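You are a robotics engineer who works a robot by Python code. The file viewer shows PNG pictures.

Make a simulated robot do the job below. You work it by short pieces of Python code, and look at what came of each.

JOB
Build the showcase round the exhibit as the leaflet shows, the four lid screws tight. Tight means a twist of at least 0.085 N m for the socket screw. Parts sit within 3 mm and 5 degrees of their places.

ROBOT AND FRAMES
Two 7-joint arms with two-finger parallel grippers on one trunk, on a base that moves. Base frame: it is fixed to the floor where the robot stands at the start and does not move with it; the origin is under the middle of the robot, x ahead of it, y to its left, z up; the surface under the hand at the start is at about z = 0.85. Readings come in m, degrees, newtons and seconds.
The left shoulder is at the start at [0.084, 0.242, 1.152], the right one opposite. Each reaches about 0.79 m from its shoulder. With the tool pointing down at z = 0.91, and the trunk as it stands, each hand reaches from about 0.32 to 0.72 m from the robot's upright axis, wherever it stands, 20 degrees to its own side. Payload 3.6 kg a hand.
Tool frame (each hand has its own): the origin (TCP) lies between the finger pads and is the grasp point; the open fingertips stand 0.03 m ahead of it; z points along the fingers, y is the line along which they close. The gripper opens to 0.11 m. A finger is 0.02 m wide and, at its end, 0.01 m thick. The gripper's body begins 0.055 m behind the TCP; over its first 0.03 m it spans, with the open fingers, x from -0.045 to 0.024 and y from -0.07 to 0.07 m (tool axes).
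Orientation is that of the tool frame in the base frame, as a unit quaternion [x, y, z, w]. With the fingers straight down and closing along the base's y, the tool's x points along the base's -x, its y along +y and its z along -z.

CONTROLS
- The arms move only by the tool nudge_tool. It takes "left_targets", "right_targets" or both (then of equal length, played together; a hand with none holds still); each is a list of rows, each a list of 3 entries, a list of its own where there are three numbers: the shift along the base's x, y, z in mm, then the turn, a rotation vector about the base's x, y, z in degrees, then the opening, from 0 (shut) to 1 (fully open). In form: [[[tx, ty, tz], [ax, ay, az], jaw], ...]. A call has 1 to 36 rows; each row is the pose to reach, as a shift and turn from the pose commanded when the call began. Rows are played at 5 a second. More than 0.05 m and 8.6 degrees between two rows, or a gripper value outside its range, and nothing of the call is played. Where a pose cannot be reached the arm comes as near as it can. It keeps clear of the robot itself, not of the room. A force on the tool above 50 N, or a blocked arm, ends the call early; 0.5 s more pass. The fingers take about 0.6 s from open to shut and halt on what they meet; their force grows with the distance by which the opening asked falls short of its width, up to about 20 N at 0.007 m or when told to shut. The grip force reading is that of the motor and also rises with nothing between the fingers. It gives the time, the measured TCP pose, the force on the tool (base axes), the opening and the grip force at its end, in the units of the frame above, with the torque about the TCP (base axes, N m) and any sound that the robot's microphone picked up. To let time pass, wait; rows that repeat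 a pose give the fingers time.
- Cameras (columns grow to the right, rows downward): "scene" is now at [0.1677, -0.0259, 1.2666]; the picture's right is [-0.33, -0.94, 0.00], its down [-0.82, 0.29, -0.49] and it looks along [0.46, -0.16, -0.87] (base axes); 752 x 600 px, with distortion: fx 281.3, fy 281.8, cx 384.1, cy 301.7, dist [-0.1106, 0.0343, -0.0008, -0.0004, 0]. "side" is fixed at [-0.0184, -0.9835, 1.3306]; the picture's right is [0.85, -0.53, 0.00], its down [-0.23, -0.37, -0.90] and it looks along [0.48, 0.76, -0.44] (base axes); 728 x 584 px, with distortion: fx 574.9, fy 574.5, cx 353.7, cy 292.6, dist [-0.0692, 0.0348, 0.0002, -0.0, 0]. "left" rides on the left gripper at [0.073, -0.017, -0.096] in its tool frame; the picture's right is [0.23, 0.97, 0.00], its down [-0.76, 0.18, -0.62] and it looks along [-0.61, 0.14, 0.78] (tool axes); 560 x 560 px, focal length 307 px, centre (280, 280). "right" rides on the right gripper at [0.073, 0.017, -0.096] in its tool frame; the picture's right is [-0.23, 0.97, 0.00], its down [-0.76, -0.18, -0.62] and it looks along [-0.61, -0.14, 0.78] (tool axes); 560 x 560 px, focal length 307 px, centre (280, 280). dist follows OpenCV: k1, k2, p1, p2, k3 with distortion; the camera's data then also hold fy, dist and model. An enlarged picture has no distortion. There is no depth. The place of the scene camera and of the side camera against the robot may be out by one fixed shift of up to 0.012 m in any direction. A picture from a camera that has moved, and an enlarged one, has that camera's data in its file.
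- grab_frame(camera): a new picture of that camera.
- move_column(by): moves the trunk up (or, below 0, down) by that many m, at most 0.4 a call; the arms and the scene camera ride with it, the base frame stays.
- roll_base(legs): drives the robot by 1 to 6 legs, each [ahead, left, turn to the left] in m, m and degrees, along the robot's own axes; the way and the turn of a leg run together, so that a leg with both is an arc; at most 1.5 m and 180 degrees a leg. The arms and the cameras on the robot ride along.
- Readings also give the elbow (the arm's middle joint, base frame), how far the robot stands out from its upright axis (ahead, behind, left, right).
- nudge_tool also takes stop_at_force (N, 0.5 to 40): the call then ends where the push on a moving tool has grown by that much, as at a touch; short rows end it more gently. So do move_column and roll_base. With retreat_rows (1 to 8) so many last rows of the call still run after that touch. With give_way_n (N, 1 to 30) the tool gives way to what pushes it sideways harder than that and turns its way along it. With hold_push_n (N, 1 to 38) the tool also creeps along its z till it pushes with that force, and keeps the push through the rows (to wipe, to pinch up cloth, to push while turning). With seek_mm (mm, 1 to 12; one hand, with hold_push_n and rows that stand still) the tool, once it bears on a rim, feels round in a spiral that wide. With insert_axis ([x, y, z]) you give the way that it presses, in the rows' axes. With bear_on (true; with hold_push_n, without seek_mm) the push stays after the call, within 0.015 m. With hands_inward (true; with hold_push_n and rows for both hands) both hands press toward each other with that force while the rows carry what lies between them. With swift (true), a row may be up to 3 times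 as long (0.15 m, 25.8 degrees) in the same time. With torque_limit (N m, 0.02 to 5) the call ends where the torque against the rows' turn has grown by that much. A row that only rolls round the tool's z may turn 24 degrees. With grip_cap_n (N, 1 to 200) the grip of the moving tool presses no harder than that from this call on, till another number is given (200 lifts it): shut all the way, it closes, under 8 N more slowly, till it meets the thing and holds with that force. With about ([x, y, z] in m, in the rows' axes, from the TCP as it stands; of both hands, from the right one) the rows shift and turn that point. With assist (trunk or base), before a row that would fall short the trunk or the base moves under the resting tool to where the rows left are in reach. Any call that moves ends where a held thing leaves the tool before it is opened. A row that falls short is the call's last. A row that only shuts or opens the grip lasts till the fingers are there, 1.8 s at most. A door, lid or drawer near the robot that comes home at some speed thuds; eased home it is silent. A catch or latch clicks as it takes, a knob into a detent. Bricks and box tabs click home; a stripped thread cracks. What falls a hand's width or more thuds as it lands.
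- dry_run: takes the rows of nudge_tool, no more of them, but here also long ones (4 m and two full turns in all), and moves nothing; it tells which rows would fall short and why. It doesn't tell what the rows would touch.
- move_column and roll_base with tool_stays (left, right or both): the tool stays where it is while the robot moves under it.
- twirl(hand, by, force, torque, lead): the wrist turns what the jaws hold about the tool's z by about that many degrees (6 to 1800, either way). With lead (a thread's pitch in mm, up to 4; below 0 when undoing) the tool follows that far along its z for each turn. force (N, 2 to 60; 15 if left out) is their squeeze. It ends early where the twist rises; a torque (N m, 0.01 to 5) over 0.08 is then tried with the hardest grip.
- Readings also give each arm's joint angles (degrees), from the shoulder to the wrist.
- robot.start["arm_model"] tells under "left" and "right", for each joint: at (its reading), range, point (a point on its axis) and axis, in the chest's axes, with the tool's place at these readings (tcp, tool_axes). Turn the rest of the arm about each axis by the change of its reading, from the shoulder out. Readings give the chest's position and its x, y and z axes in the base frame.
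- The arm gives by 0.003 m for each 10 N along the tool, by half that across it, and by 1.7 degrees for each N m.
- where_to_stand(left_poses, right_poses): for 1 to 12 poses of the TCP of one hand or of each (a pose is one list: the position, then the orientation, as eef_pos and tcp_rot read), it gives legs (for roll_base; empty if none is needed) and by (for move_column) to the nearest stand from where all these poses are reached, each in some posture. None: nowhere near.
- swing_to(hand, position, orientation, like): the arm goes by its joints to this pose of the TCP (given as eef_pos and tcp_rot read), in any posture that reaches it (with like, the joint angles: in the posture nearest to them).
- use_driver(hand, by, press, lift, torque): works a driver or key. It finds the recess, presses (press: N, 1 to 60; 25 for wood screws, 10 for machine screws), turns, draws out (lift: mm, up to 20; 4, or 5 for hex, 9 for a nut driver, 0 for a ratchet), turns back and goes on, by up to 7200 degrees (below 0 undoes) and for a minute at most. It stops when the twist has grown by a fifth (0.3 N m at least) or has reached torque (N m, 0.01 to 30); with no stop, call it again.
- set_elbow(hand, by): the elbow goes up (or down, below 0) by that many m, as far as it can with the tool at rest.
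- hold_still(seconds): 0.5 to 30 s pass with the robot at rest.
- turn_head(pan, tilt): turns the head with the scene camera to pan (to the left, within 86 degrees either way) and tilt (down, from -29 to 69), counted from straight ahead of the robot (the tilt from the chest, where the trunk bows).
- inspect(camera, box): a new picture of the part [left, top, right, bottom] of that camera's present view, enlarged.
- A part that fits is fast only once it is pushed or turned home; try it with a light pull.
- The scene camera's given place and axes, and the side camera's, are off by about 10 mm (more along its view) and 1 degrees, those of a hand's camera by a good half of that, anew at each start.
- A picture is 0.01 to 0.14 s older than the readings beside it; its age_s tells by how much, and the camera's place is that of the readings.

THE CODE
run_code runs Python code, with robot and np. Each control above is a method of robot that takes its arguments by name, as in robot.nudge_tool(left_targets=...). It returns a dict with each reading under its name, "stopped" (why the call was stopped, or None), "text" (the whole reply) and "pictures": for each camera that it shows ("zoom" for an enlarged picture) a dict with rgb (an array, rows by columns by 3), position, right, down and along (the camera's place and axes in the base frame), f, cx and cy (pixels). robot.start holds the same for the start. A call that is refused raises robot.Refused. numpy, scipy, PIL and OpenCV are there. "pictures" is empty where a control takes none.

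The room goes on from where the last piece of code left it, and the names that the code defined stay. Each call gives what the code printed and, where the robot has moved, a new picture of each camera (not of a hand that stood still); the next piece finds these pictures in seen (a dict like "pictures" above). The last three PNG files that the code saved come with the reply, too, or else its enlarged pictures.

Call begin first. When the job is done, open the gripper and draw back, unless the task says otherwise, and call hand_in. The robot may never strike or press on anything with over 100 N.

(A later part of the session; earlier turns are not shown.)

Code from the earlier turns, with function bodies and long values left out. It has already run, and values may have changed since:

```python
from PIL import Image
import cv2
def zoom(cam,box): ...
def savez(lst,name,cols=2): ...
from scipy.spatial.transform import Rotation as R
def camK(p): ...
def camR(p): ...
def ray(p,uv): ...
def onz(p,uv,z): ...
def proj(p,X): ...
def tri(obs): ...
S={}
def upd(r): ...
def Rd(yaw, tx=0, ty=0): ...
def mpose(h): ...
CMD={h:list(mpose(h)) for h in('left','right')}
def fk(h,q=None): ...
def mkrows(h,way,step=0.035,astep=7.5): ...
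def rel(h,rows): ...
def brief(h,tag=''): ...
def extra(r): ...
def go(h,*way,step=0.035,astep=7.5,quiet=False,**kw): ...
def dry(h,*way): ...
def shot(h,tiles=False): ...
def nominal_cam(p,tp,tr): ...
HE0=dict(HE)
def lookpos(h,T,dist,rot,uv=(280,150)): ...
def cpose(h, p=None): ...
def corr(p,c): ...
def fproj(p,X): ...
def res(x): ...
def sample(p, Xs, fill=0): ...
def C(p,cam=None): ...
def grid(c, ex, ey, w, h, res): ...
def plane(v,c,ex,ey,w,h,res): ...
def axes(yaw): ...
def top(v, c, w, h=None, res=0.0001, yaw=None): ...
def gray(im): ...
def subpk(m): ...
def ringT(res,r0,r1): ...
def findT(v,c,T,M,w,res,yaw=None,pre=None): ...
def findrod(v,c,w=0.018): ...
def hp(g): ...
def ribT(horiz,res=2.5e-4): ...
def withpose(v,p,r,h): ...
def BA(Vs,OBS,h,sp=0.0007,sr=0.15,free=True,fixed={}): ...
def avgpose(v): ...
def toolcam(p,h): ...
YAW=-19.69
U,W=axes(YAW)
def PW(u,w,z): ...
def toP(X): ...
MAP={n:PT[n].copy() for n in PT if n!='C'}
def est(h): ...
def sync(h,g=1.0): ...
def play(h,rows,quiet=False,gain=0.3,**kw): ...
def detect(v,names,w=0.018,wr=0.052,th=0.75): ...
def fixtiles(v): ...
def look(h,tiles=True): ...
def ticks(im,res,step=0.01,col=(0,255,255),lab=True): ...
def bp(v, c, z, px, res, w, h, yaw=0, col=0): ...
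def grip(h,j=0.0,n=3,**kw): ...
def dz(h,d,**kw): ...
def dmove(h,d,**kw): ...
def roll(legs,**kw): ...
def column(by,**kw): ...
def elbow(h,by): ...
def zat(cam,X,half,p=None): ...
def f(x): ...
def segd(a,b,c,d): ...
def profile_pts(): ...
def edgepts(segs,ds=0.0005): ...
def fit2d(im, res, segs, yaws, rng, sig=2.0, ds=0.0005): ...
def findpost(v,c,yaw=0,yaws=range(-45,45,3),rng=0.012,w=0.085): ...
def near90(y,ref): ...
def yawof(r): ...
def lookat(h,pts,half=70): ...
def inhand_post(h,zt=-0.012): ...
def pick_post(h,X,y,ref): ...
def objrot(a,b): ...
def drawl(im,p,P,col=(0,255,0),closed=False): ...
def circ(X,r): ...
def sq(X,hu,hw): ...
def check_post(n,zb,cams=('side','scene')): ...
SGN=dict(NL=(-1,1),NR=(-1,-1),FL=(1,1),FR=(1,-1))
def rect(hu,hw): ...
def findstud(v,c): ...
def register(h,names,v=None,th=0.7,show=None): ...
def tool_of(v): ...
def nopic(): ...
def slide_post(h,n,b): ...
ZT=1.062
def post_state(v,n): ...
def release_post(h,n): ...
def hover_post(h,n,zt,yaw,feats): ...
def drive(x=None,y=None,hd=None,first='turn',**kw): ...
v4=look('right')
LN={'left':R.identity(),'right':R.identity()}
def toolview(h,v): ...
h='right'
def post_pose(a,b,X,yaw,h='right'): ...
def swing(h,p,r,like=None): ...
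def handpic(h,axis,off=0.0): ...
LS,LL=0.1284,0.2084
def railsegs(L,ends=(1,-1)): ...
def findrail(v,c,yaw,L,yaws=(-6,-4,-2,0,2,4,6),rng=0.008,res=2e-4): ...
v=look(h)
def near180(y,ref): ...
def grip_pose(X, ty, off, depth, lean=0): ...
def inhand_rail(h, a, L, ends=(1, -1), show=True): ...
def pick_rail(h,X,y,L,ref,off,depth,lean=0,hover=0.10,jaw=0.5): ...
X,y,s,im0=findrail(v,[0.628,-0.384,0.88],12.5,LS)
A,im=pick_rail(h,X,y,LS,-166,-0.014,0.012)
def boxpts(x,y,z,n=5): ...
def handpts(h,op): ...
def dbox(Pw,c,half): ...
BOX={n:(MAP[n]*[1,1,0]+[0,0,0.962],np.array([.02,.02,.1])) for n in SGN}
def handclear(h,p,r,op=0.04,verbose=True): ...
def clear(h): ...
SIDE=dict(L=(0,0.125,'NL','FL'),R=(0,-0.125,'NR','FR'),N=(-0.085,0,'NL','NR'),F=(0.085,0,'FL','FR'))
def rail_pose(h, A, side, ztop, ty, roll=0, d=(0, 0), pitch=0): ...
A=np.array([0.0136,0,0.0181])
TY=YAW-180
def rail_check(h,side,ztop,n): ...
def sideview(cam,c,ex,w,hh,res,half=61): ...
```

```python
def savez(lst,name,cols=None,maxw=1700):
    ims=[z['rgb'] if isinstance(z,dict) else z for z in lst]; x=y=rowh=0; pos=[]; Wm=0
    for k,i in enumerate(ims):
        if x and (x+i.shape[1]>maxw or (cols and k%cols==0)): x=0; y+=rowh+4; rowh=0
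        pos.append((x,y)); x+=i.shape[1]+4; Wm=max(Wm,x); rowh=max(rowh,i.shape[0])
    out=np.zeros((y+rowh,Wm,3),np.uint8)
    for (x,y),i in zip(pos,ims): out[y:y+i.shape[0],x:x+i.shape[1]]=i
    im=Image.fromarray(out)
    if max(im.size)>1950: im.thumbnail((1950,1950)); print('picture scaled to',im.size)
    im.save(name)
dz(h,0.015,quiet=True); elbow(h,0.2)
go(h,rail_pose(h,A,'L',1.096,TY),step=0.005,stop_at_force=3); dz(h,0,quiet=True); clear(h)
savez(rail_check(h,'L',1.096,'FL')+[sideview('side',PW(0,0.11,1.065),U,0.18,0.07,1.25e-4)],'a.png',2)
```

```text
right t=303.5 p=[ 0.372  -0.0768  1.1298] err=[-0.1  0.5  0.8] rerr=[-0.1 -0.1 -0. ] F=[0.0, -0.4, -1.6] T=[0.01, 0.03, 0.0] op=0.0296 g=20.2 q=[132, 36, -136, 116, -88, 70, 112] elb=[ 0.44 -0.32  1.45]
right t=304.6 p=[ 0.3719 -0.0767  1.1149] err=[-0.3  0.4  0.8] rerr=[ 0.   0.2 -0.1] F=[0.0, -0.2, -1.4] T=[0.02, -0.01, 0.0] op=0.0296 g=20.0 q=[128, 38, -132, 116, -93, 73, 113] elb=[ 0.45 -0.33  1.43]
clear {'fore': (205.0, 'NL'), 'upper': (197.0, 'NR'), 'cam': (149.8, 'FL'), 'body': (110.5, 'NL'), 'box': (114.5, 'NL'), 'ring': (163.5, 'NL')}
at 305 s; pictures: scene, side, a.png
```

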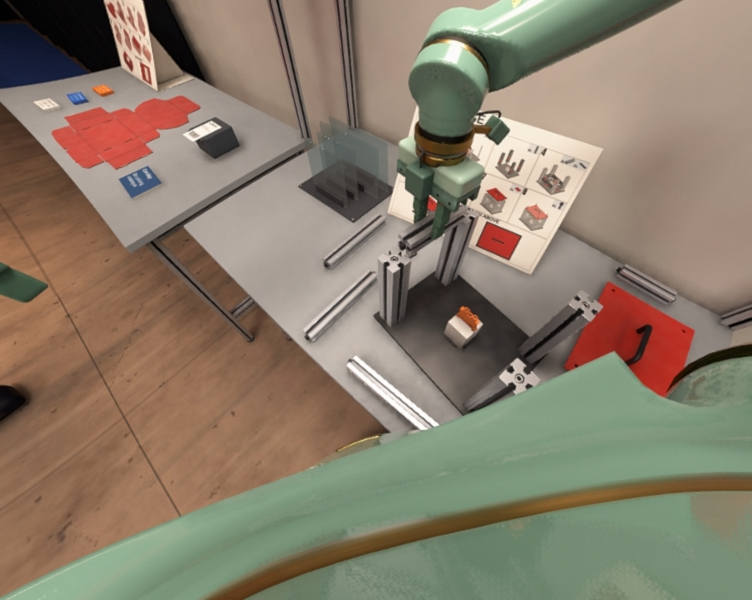

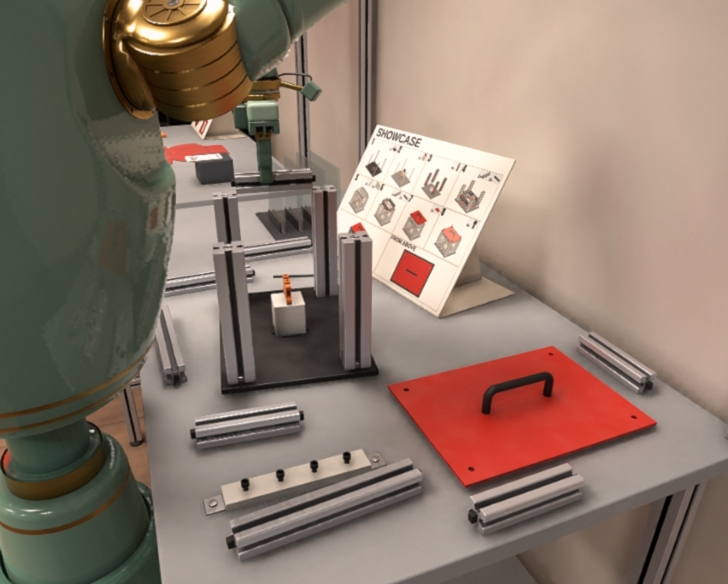

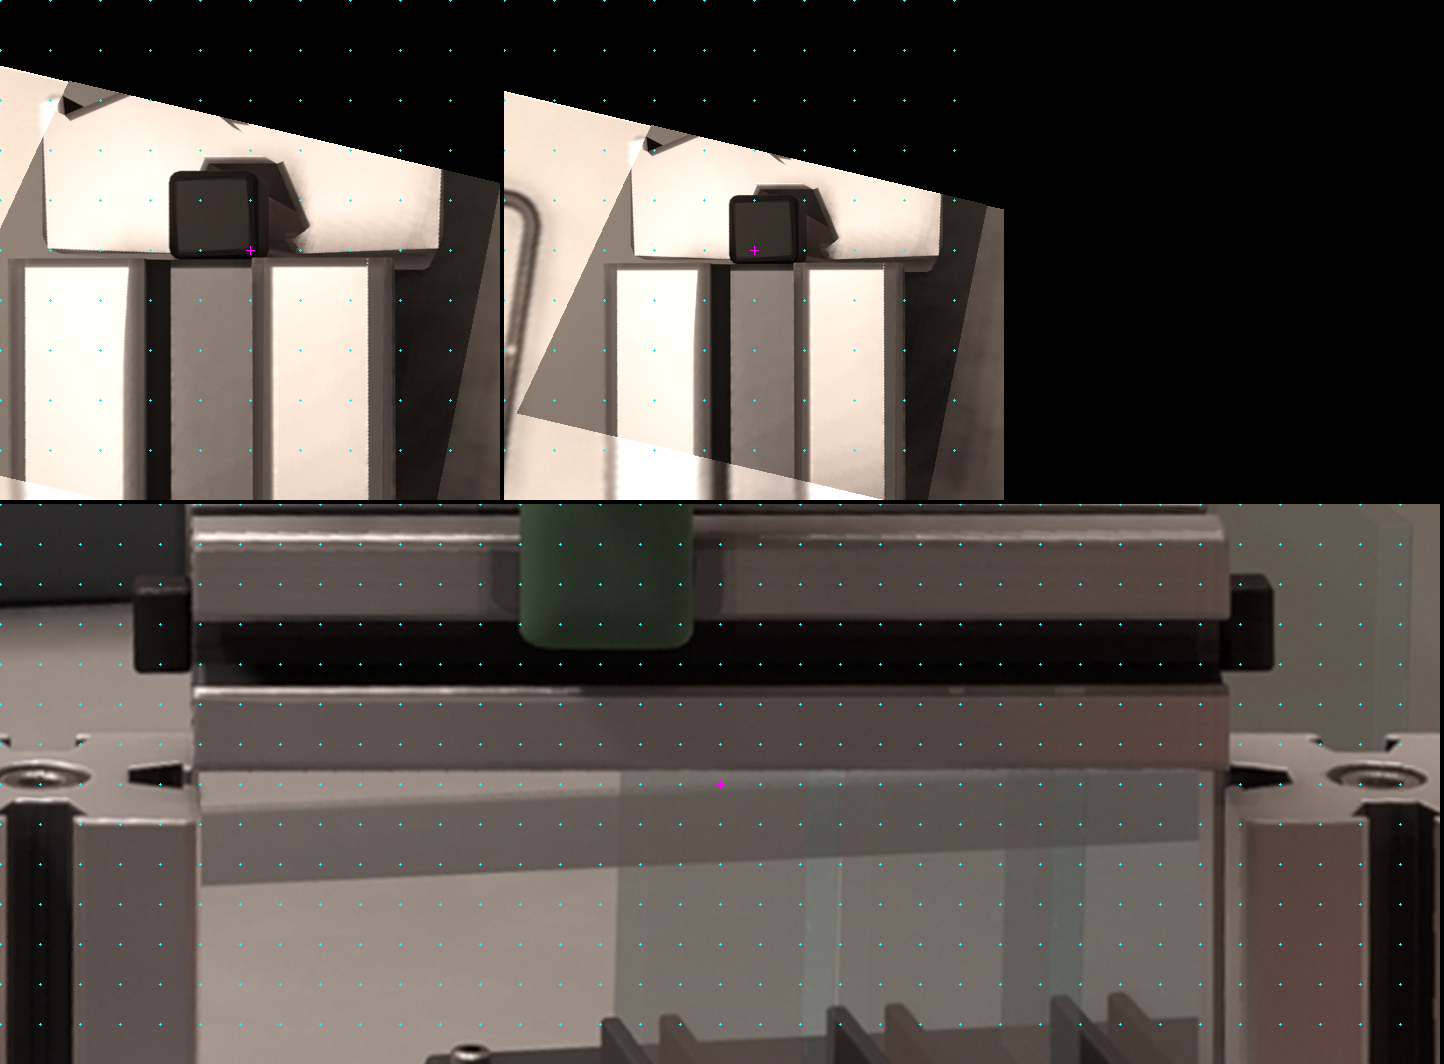

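```python
def shiftP(h,du,dw,dzz=0,**kw): return dmove(h,(U*du+W*dw+np.array([0,0,dzz]))/1000,gain=0,**kw)
shiftP(h,0.8,0.7,-2,step=0.001,stop_at_force=3); dz(h,0,quiet=True,gain=0)
savez(rail_check(h,'L',1.094,'FL')+[sideview('side',PW(0,0.11,1.065),U,0.18,0.07,1.25e-4)],'a.png',2)
```

```text
right t=305.9 p=[ 0.3728 -0.077   1.1118] err=[-0.1 -0.4 -0.5] rerr=[ 0.   0.2 -0.1] F=[-0.5, 0.4, -0.6] T=[0.0, 0.0, 0.0] op=0.0296 g=19.8 q=[124, 40, -129, 116, -97, 77, 113] elb=[ 0.46 -0.33  1.42]
at 306 s; pictures: scene, side, a.png
```

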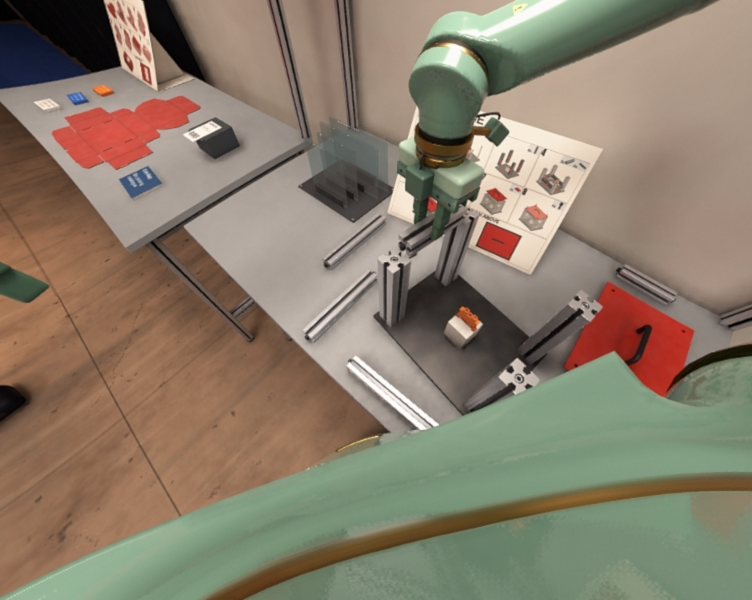

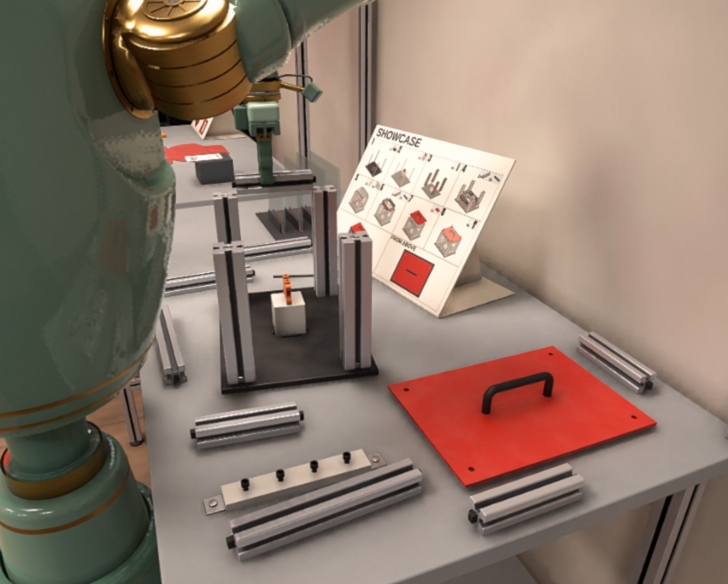

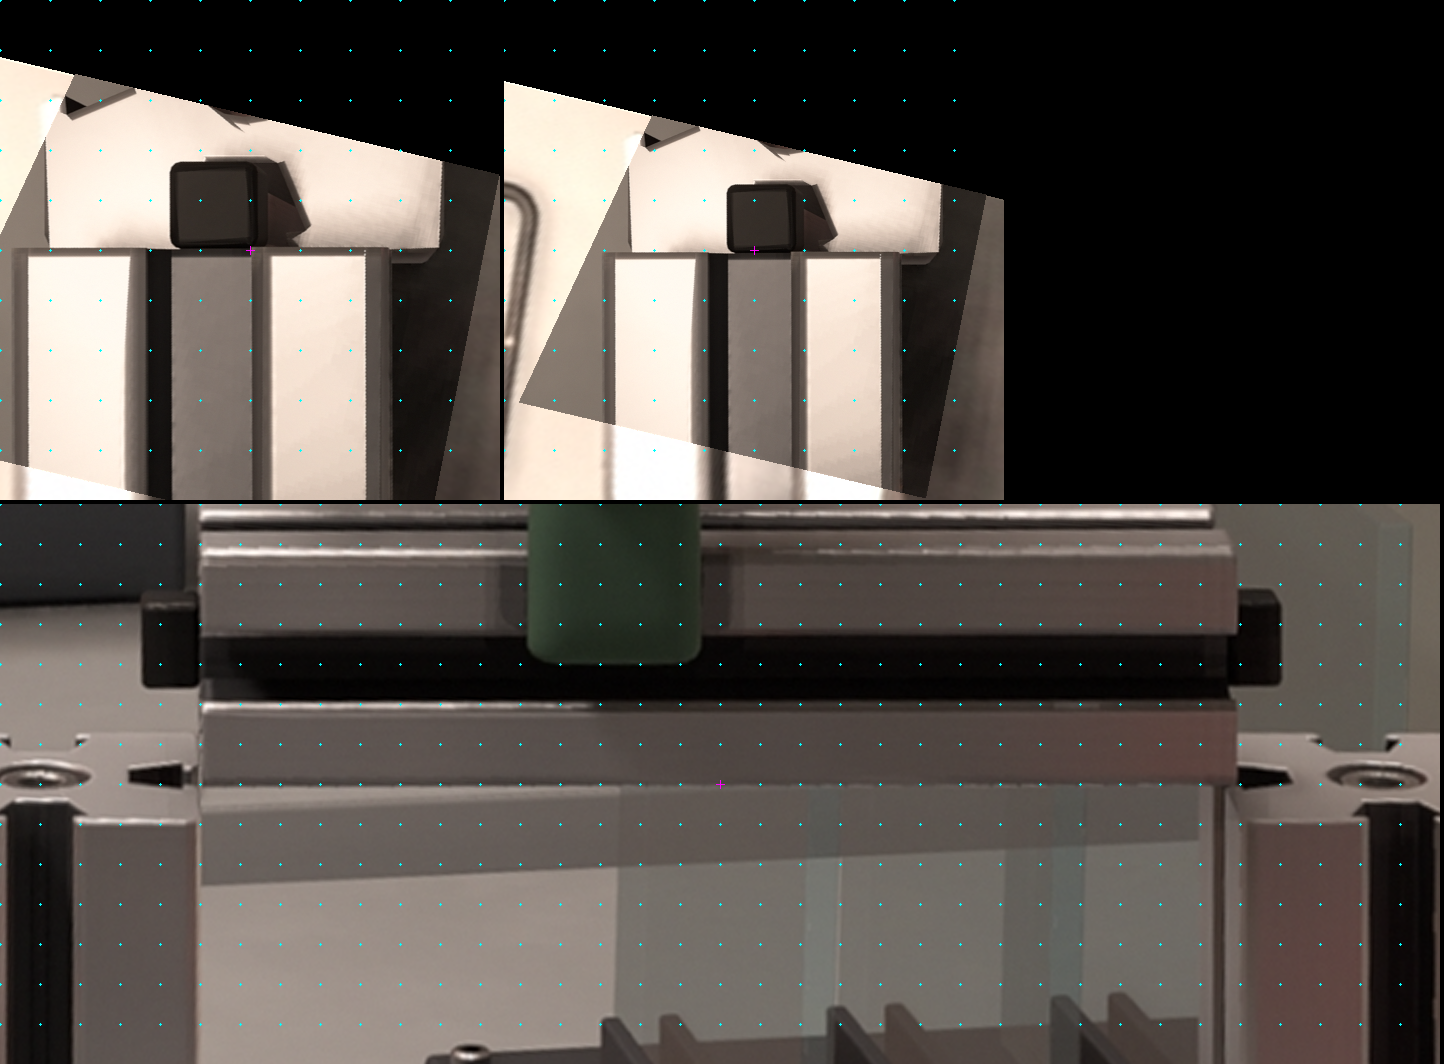

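```python
shiftP(h,-0.25,0.1,0,quiet=True)
r=dz(h,-0.006,step=0.001,stop_at_force=2.5,gain=0)
if not r['bad']: r=dz(h,-0.028,step=0.003,stop_at_force=3,gain=0)
clear(h)
savez(rail_check(h,'L',est(h)[0][2]-A[2],'FL')+[sideview('side',PW(0,0.11,1.055),U,0.18,0.07,1.25e-4)],'a.png',2)
```

```text
right t=308.3 p=[ 0.3728 -0.0767  1.1061] err=[ 0.1 -0.3 -0.2] rerr=[ 0.   0.  -0.1] F=[-0.3, 0.7, -1.1] T=[0.0, 0.07, 0.0] op=0.0296 g=20.0 q=[123, 40, -129, 116, -98, 76, 114] elb=[ 0.46 -0.33  1.41]
right t=310.7 p=[ 0.3716 -0.0767  1.0773] err=[-1.1 -0.3 -1. ] rerr=[-0.1  0.2 -0.1] F=[-0.5, 0.1, -0.4] T=[-0.04, 0.02, -0.03] op=0.0296 g=19.9 q=[116, 41, -127, 115, -103, 75, 116] elb=[ 0.47 -0.32  1.39]
clear {'fore': (169.0, 'NL'), 'upper': (202.0, 'NR'), 'cam': (113.8, 'FL'), 'body': (76.2, 'NL'), 'box': (78.7, 'NL'), 'ring': (128.0, 'NL')}
at 311 s; pictures: scene, right, side, a.png
```

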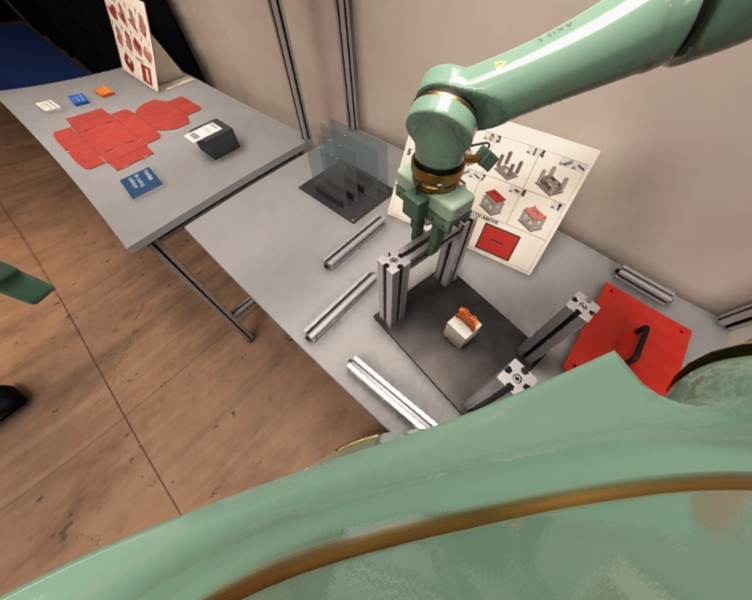

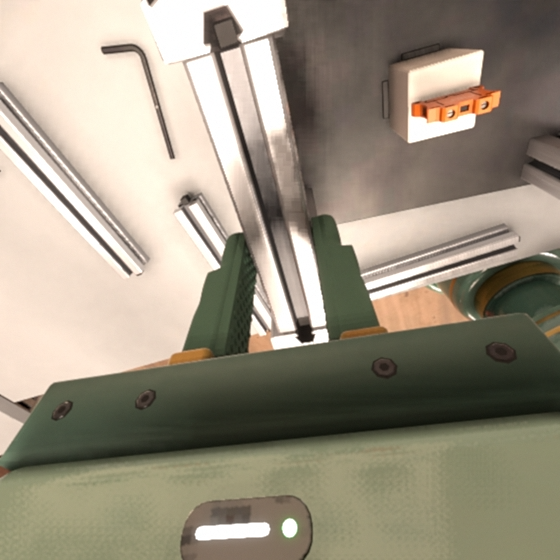

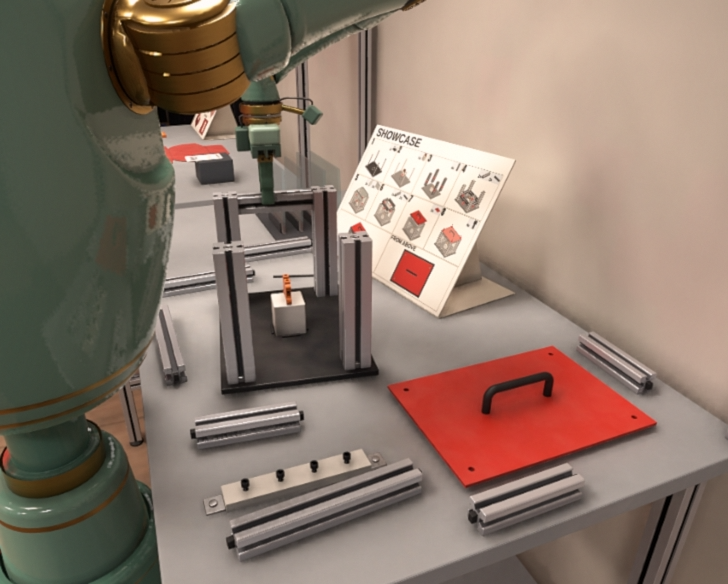

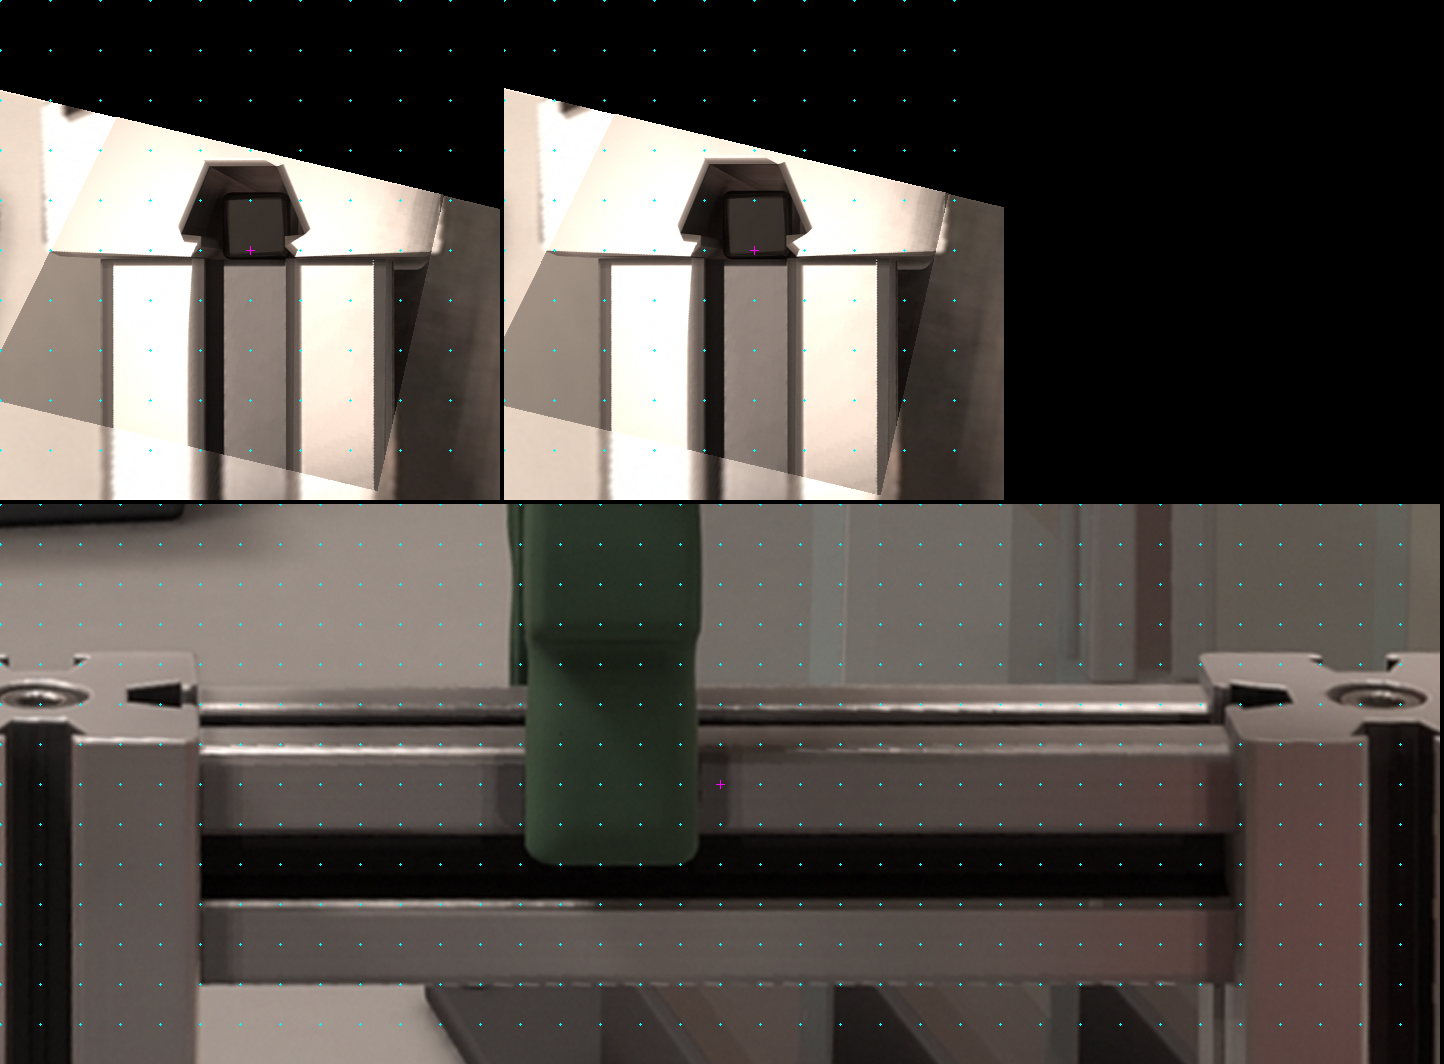

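```python
def ft(h,n=4):
    F=[];T=[]
    for i in range(n):
        r=upd(robot.hold_still(seconds=0.5)); F.append(r.get(h+'_mean force',r[h+'_wrist_force'])); T.append(r[h+'_torque'])
    F=np.mean(F,0);T=np.mean(T,0); return np.array([F@U,F@W,F[2]]),np.array([T@U,T@W,T[2]])
def about(h,pt,rv_tool):
    # turn the commanded pose about a point given in the unleaned tool frame, by a rotation vector in that frame
    p,r=CMD[h]; tv=r*LN[h].inv(); c=p+tv.apply(pt); tv2=tv*R.from_rotvec(rv_tool,degrees=True); return c-tv2.apply(pt),tv2*LN[h]
r=dz(h,-0.08,step=0.01,stop_at_force=4,gain=0); clear(h)
print(0,*ft(h))
ROLL=0
for k in range(5):
    d=3 if k==0 else 1.25
    go(h,about(h,A+[0,0,0.015],[d,0,0]),astep=1,gain=0,quiet=True); ROLL+=d
    F,T=ft(h); print(ROLL,F.round(2),T.round(3),S[h+'_opening'])
    if abs(T[0])>0.1: break
savez([zoom(h,[170,0,310,140]),zoom(h,[250,260,350,360])],'a.png')
```

```text
right t=314.6 p=[ 0.3724 -0.0772  0.9981] err=[-0.3 -0.8 -0.2] rerr=[-0.1  0.1  0. ] F=[0.3, 0.2, -1.7] T=[0.01, 0.01, 0.01] op=0.0296 g=20.3 q=[103, 40, -126, 111, -113, 70, 121] elb=[ 0.47 -0.31  1.34]
clear {'fore': (93.0, 'NL'), 'upper': (198.0, 'NR'), 'cam': (33.8, 'FL'), 'body': (26.7, 'NL'), 'box': (6.7, 'NL'), 'ring': (50.5, 'NL')}
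0 [-0.0448 -0.0824 -1.2675] [ 0.0008 -0.0024  0.01  ]
3 [-0.07  0.07 -0.99] [-0.012  0.025  0.   ] 0.0296
4.25 [-0.71  0.12 -0.89] [ 0.005  0.044 -0.01 ] 0.0296
5.5 [-0.04  0.47 -1.07] [0.032 0.006 0.015] 0.0296
6.75 [ 0.12 -0.18 -0.82] [-0.038  0.002  0.003] 0.0296
8.0 [ 0.9  -0.01 -1.54] [-0.11  -0.071  0.028] 0.0296
at 331 s; pictures: scene, right, side, a.png
```

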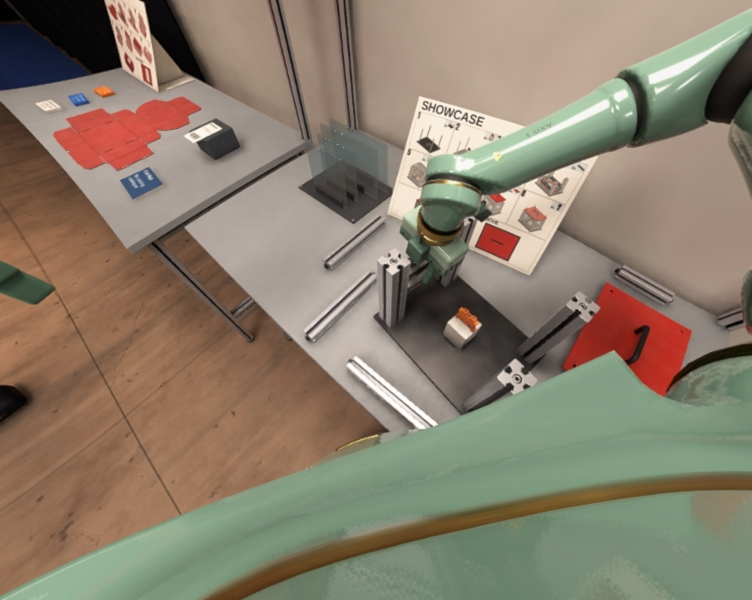

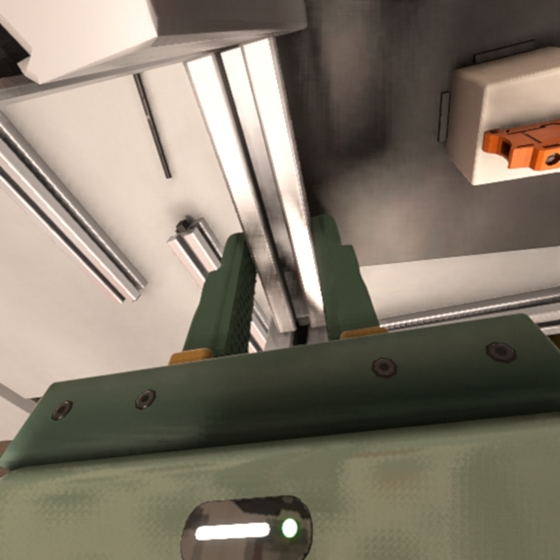

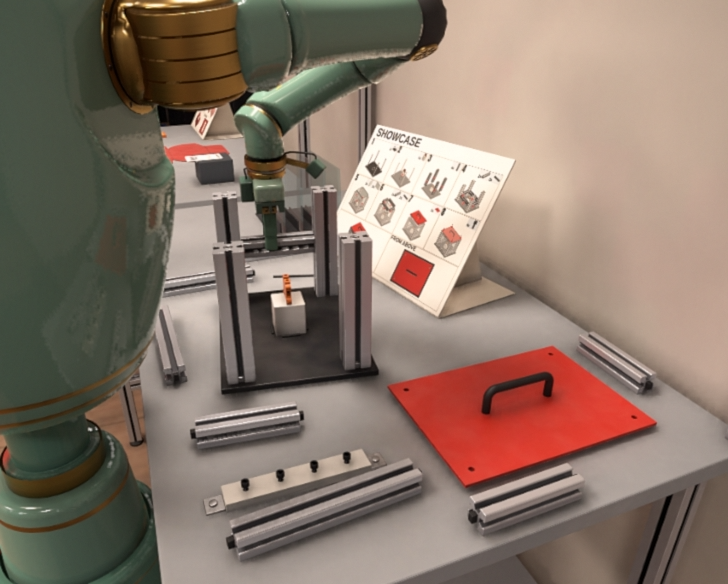

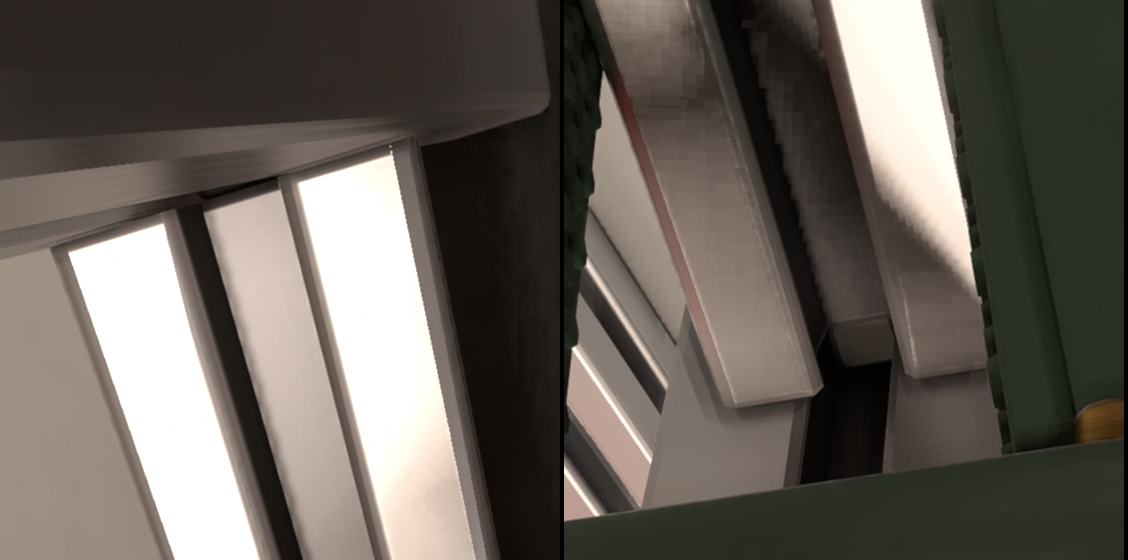

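```python
go(h,about(h,A+[0,0,0.015],[-2,0,0]),astep=1,gain=0,quiet=True); ROLL=6
for yw in(0,1.5,2.5,3.5):
    p,r=about(h,np.array([0,0,0.03]),[0,0,yw]); print(yw,handclear(h,p+[0,0,-0.085],r))
grip(h,0.0,grip_cap_n=8)
go(h,about(h,np.array([0,0,0.03]),[0,0,2.5]),astep=1,gain=0)
print(*ft(h,2))
r=dz(h,-0.022,step=0.008,stop_at_force=3,gain=0)
if not r['bad']: r=dz(h,-0.035,step=0.002,stop_at_force=3,gain=0)
clear(h); print(*ft(h,2))
savez([zat('side',PW(0.06,0.11,1.04),61),zat('scene',PW(0.06,0.11,1.04),62)],'a.png')
```

```text
0 {'cam': (np.float64(-1.6), 'FL'), 'body': (np.float64(26.7), 'NL'), 'box': (np.float64(6.7), 'NL'), 'ring': (np.float64(17.1), 'NL')}
1.5 {'cam': (np.float64(0.5), 'FL'), 'body': (np.float64(26.4), 'NL'), 'box': (np.float64(6.4), 'NL'), 'ring': (np.float64(17.0), 'NL')}
2.5 {'cam': (np.float64(1.9), 'FL'), 'body': (np.float64(26.1), 'NL'), 'box': (np.float64(6.3), 'NL'), 'ring': (np.float64(16.9), 'NL')}
3.5 {'cam': (np.float64(3.1), 'FL'), 'body': (np.float64(25.9), 'NL'), 'box': (np.float64(6.1), 'NL'), 'ring': (np.float64(16.9), 'NL')}
right t=332.6 p=[ 0.3713 -0.0802  0.9973] err=[-0.3 -0.5 -0.9] rerr=[-0.2  0.1  0. ] F=[0.0, -0.3, -1.5] T=[-0.03, 0.03, 0.0] op=0.03 g=8.4 q=[103, 43, -126, 116, -121, 67, 128] elb=[ 0.48 -0.32  1.33]
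right t=333.6 p=[ 0.3716 -0.0803  0.9977] err=[ 0.  -0.6 -0.5] rerr=[ 0.  -0.   0.7] F=[-0.2, -0.6, -2.2] T=[-0.08, 0.02, 0.3] op=0.0301 g=9.2 q=[102, 43, -126, 116, -121, 67, 129] elb=[ 0.48 -0.33  1.33]
[-0.2864 -0.8619 -1.785 ] [-0.0552 -0.0091  0.25  ]
   >> stopped in row 1 (right hand): the force on the tool changed by as much as was asked; the commanded pose now lies on the row's line, as far along as the tool got
STOP right t=335.5 p=[ 0.3715 -0.0798  0.9969] err=[-0.1 -0.1 -1.3] rerr=[-0.   0.1  0.4] F=[-0.8, -1.4, -2.0] T=[-0.08, -0.02, 0.17] op=0.0297 g=9.3 q=[102, 43, -125, 116, -122, 67, 129] elb=[ 0.48 -0.32  1.33]
clear {'fore': (92.0, 'NL'), 'upper': (198.0, 'NR'), 'cam': (30.7, 'FL'), 'body': (27.5, 'NL'), 'box': (7.6, 'NL'), 'ring': (48.9, 'NL')}
[-0.0972 -1.5536 -2.365 ] [-0.0868 -0.0098  0.175 ]
at 336 s; pictures: scene, side, a.png
```

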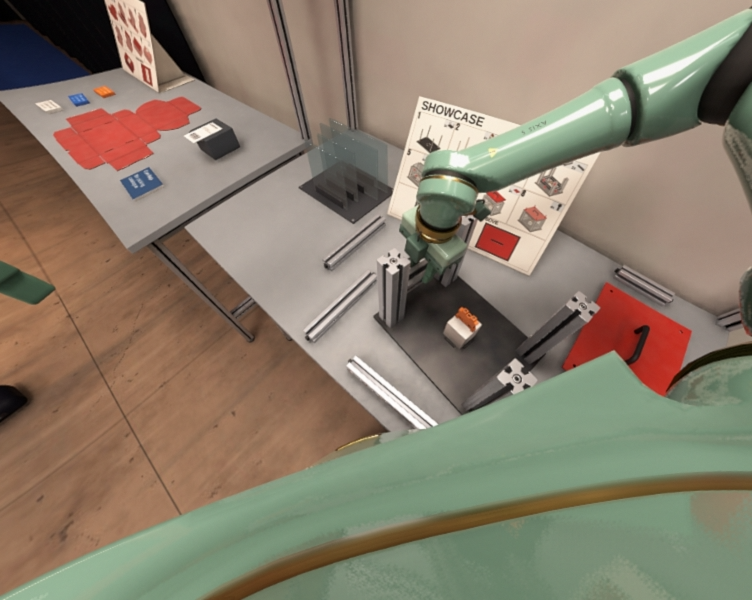

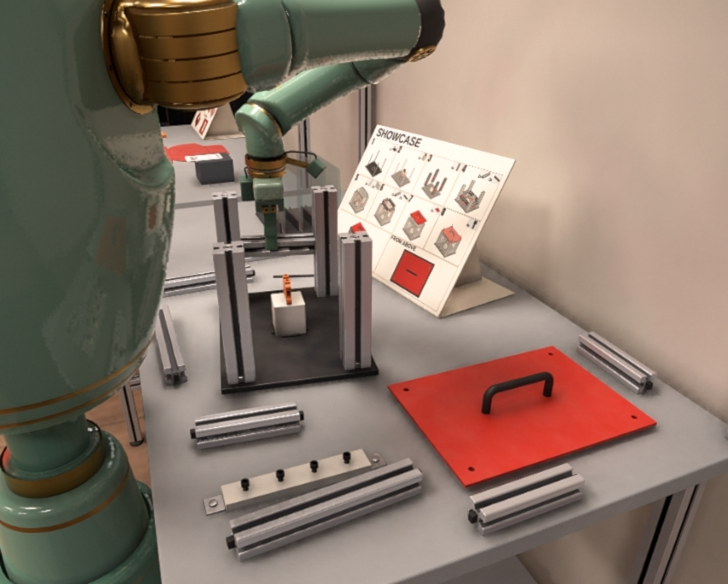

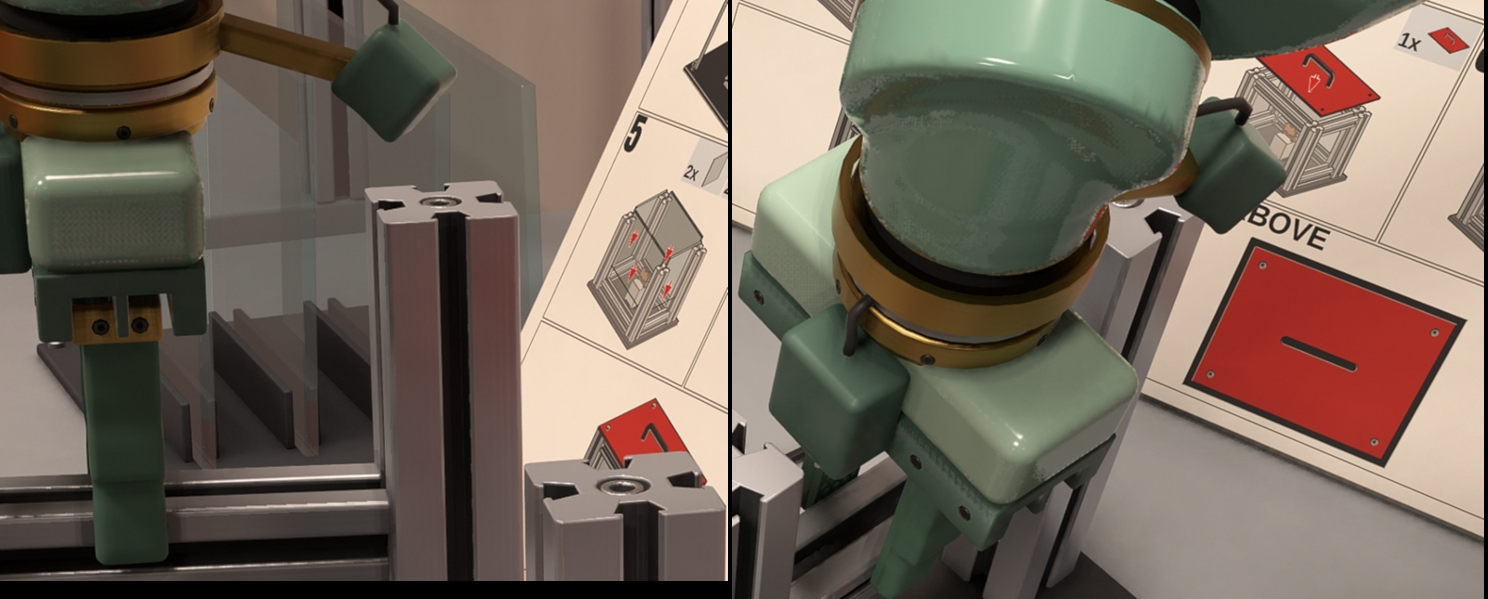

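```python
go(h,about(h,np.array([0,0,0.03]),[0,0,0.5]),astep=1,gain=0,quiet=True)
r=dz(h,-0.022,step=0.008,stop_at_force=6,gain=0); print(*ft(h,2))
if not r['bad']: r=dz(h,-0.035,step=0.002,stop_at_force=6,gain=0)
clear(h); print(*ft(h,2))
savez([zat('side',PW(0.06,0.11,1.04),61),zat('scene',PW(0.06,0.11,1.04),62)],'a.png')
```

```text
right t=338.2 p=[ 0.372  -0.0794  0.9766] err=[-0.6  0.8  1.8] rerr=[-0.1 -0.3 -0.3] F=[0.5, -1.6, 0.1] T=[-0.04, 0.03, 0.19] op=0.03 g=9.3 q=[99, 42, -126, 114, -124, 66, 131] elb=[ 0.48 -0.32  1.32]
[-0.0906 -1.4238 -0.085 ] [-0.0155 -0.0162  0.225 ]
right t=343.3 p=[ 0.3721 -0.0794  0.9406] err=[-0.5  0.8  0.8] rerr=[ 0.  -0.2 -0.1] F=[-0.1, -1.2, 0.5] T=[-0.05, -0.01, 0.22] op=0.03 g=9.1 q=[94, 41, -126, 111, -127, 63, 133] elb=[ 0.47 -0.31  1.29]
clear {'fore': (44.0, 'NL'), 'upper': (175.0, 'FR'), 'cam': (1.3, 'FL'), 'body': (27.4, 'NL'), 'box': (7.6, 'NL'), 'ring': (18.5, 'NL')}
[ 0.1556 -1.3994  0.395 ] [-0.0568 -0.0044  0.215 ]
at 344 s; pictures: scene, right, side, a.png
```

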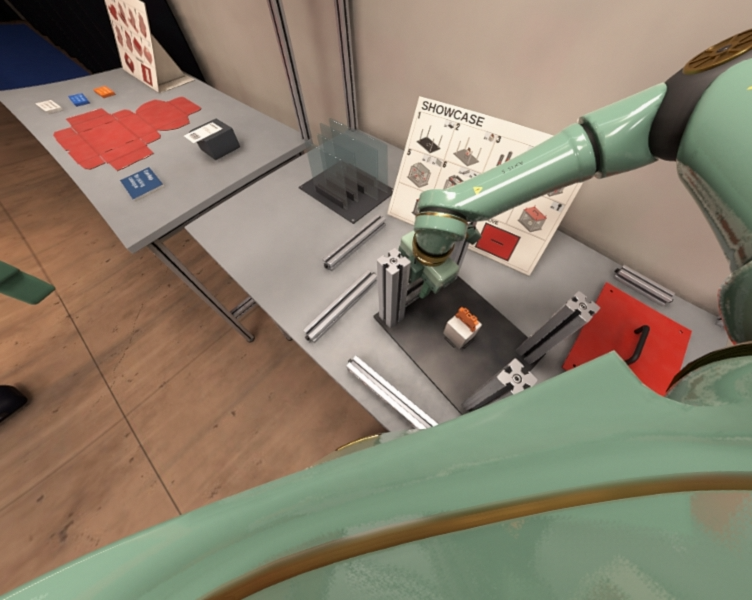

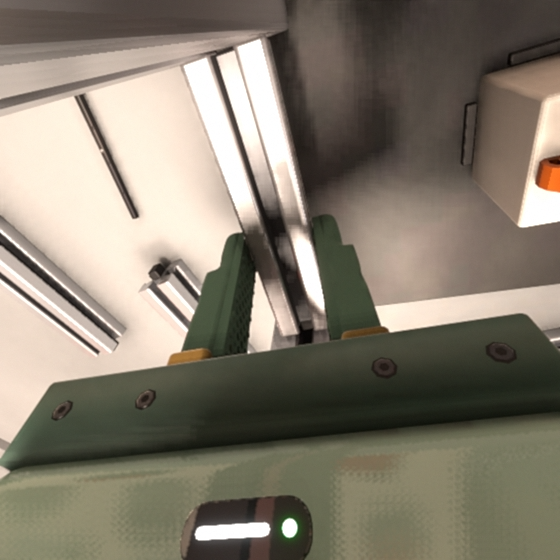

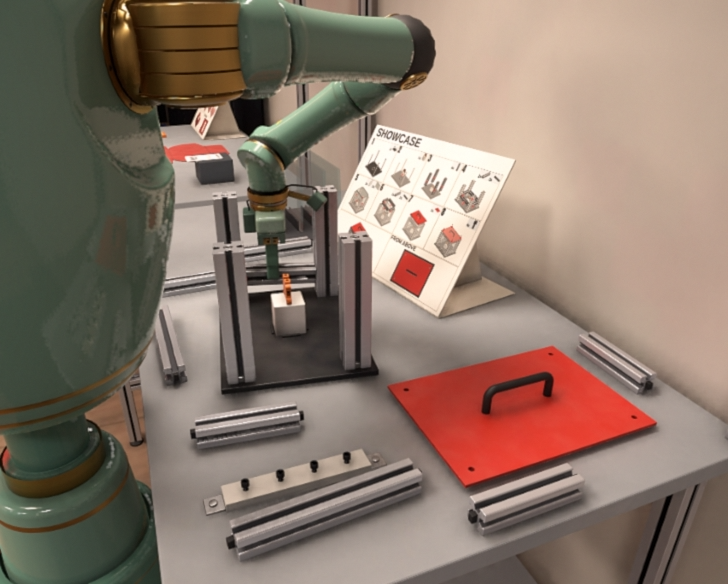

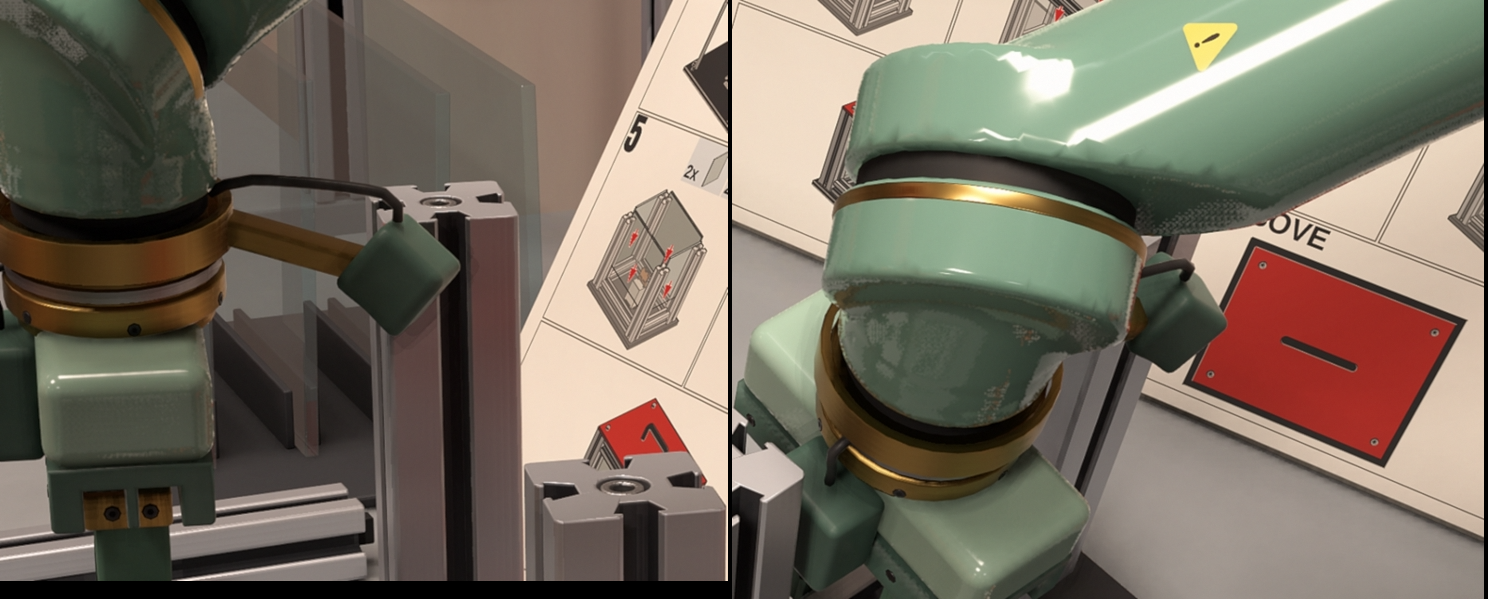

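```python
r=dz(h,-0.02,step=0.004,stop_at_force=6,gain=0)
if not r['bad']: r=dz(h,-0.014,step=0.001,stop_at_force=5,gain=0)
print(est(h)[0]); clear(h); print(*ft(h,2))
savez([sideview('side',PW(0,0.11,0.89),U,0.18,0.07,1.25e-4),zat('scene',PW(0.0,0.11,0.89),62)],'a.png')
```

```text
right t=345.8 p=[ 0.3718 -0.0801  0.9219] err=[-0.8  0.1  2.1] rerr=[-0.1 -0.3 -0.3] F=[-1.0, -0.5, 1.9] T=[-0.05, 0.01, 0.25] op=0.03 g=9.5 q=[91, 39, -127, 108, -128, 60, 134] elb=[ 0.47 -0.3   1.28]
   >> stopped in row 13 (right hand): the force on the tool changed by as much as was asked; the commanded pose now lies on the row's line, as far along as the tool got
STOP right t=348.9 p=[ 0.3717 -0.0791  0.9124] err=[-0.9  1.1 -7.4] rerr=[-0.2 -0.3 -0.3] F=[-0.7, -0.8, -0.9] T=[-0.07, -0.04, 0.24] op=0.0305 g=8.5 q=[90, 39, -127, 107, -129, 60, 135] elb=[ 0.47 -0.3   1.28]
[ 0.3721 -0.08    0.9116]
clear {'fore': (20.0, 'NL'), 'upper': (160.0, 'FR'), 'cam': (2.3, 'FL'), 'body': (26.4, 'NL'), 'box': (6.4, 'NL'), 'ring': (16.8, 'NL')}
[-0.1954 -1.0418 -1.645 ] [-0.0706 -0.0253  0.195 ]
at 350 s; pictures: scene, right, side, a.png
```

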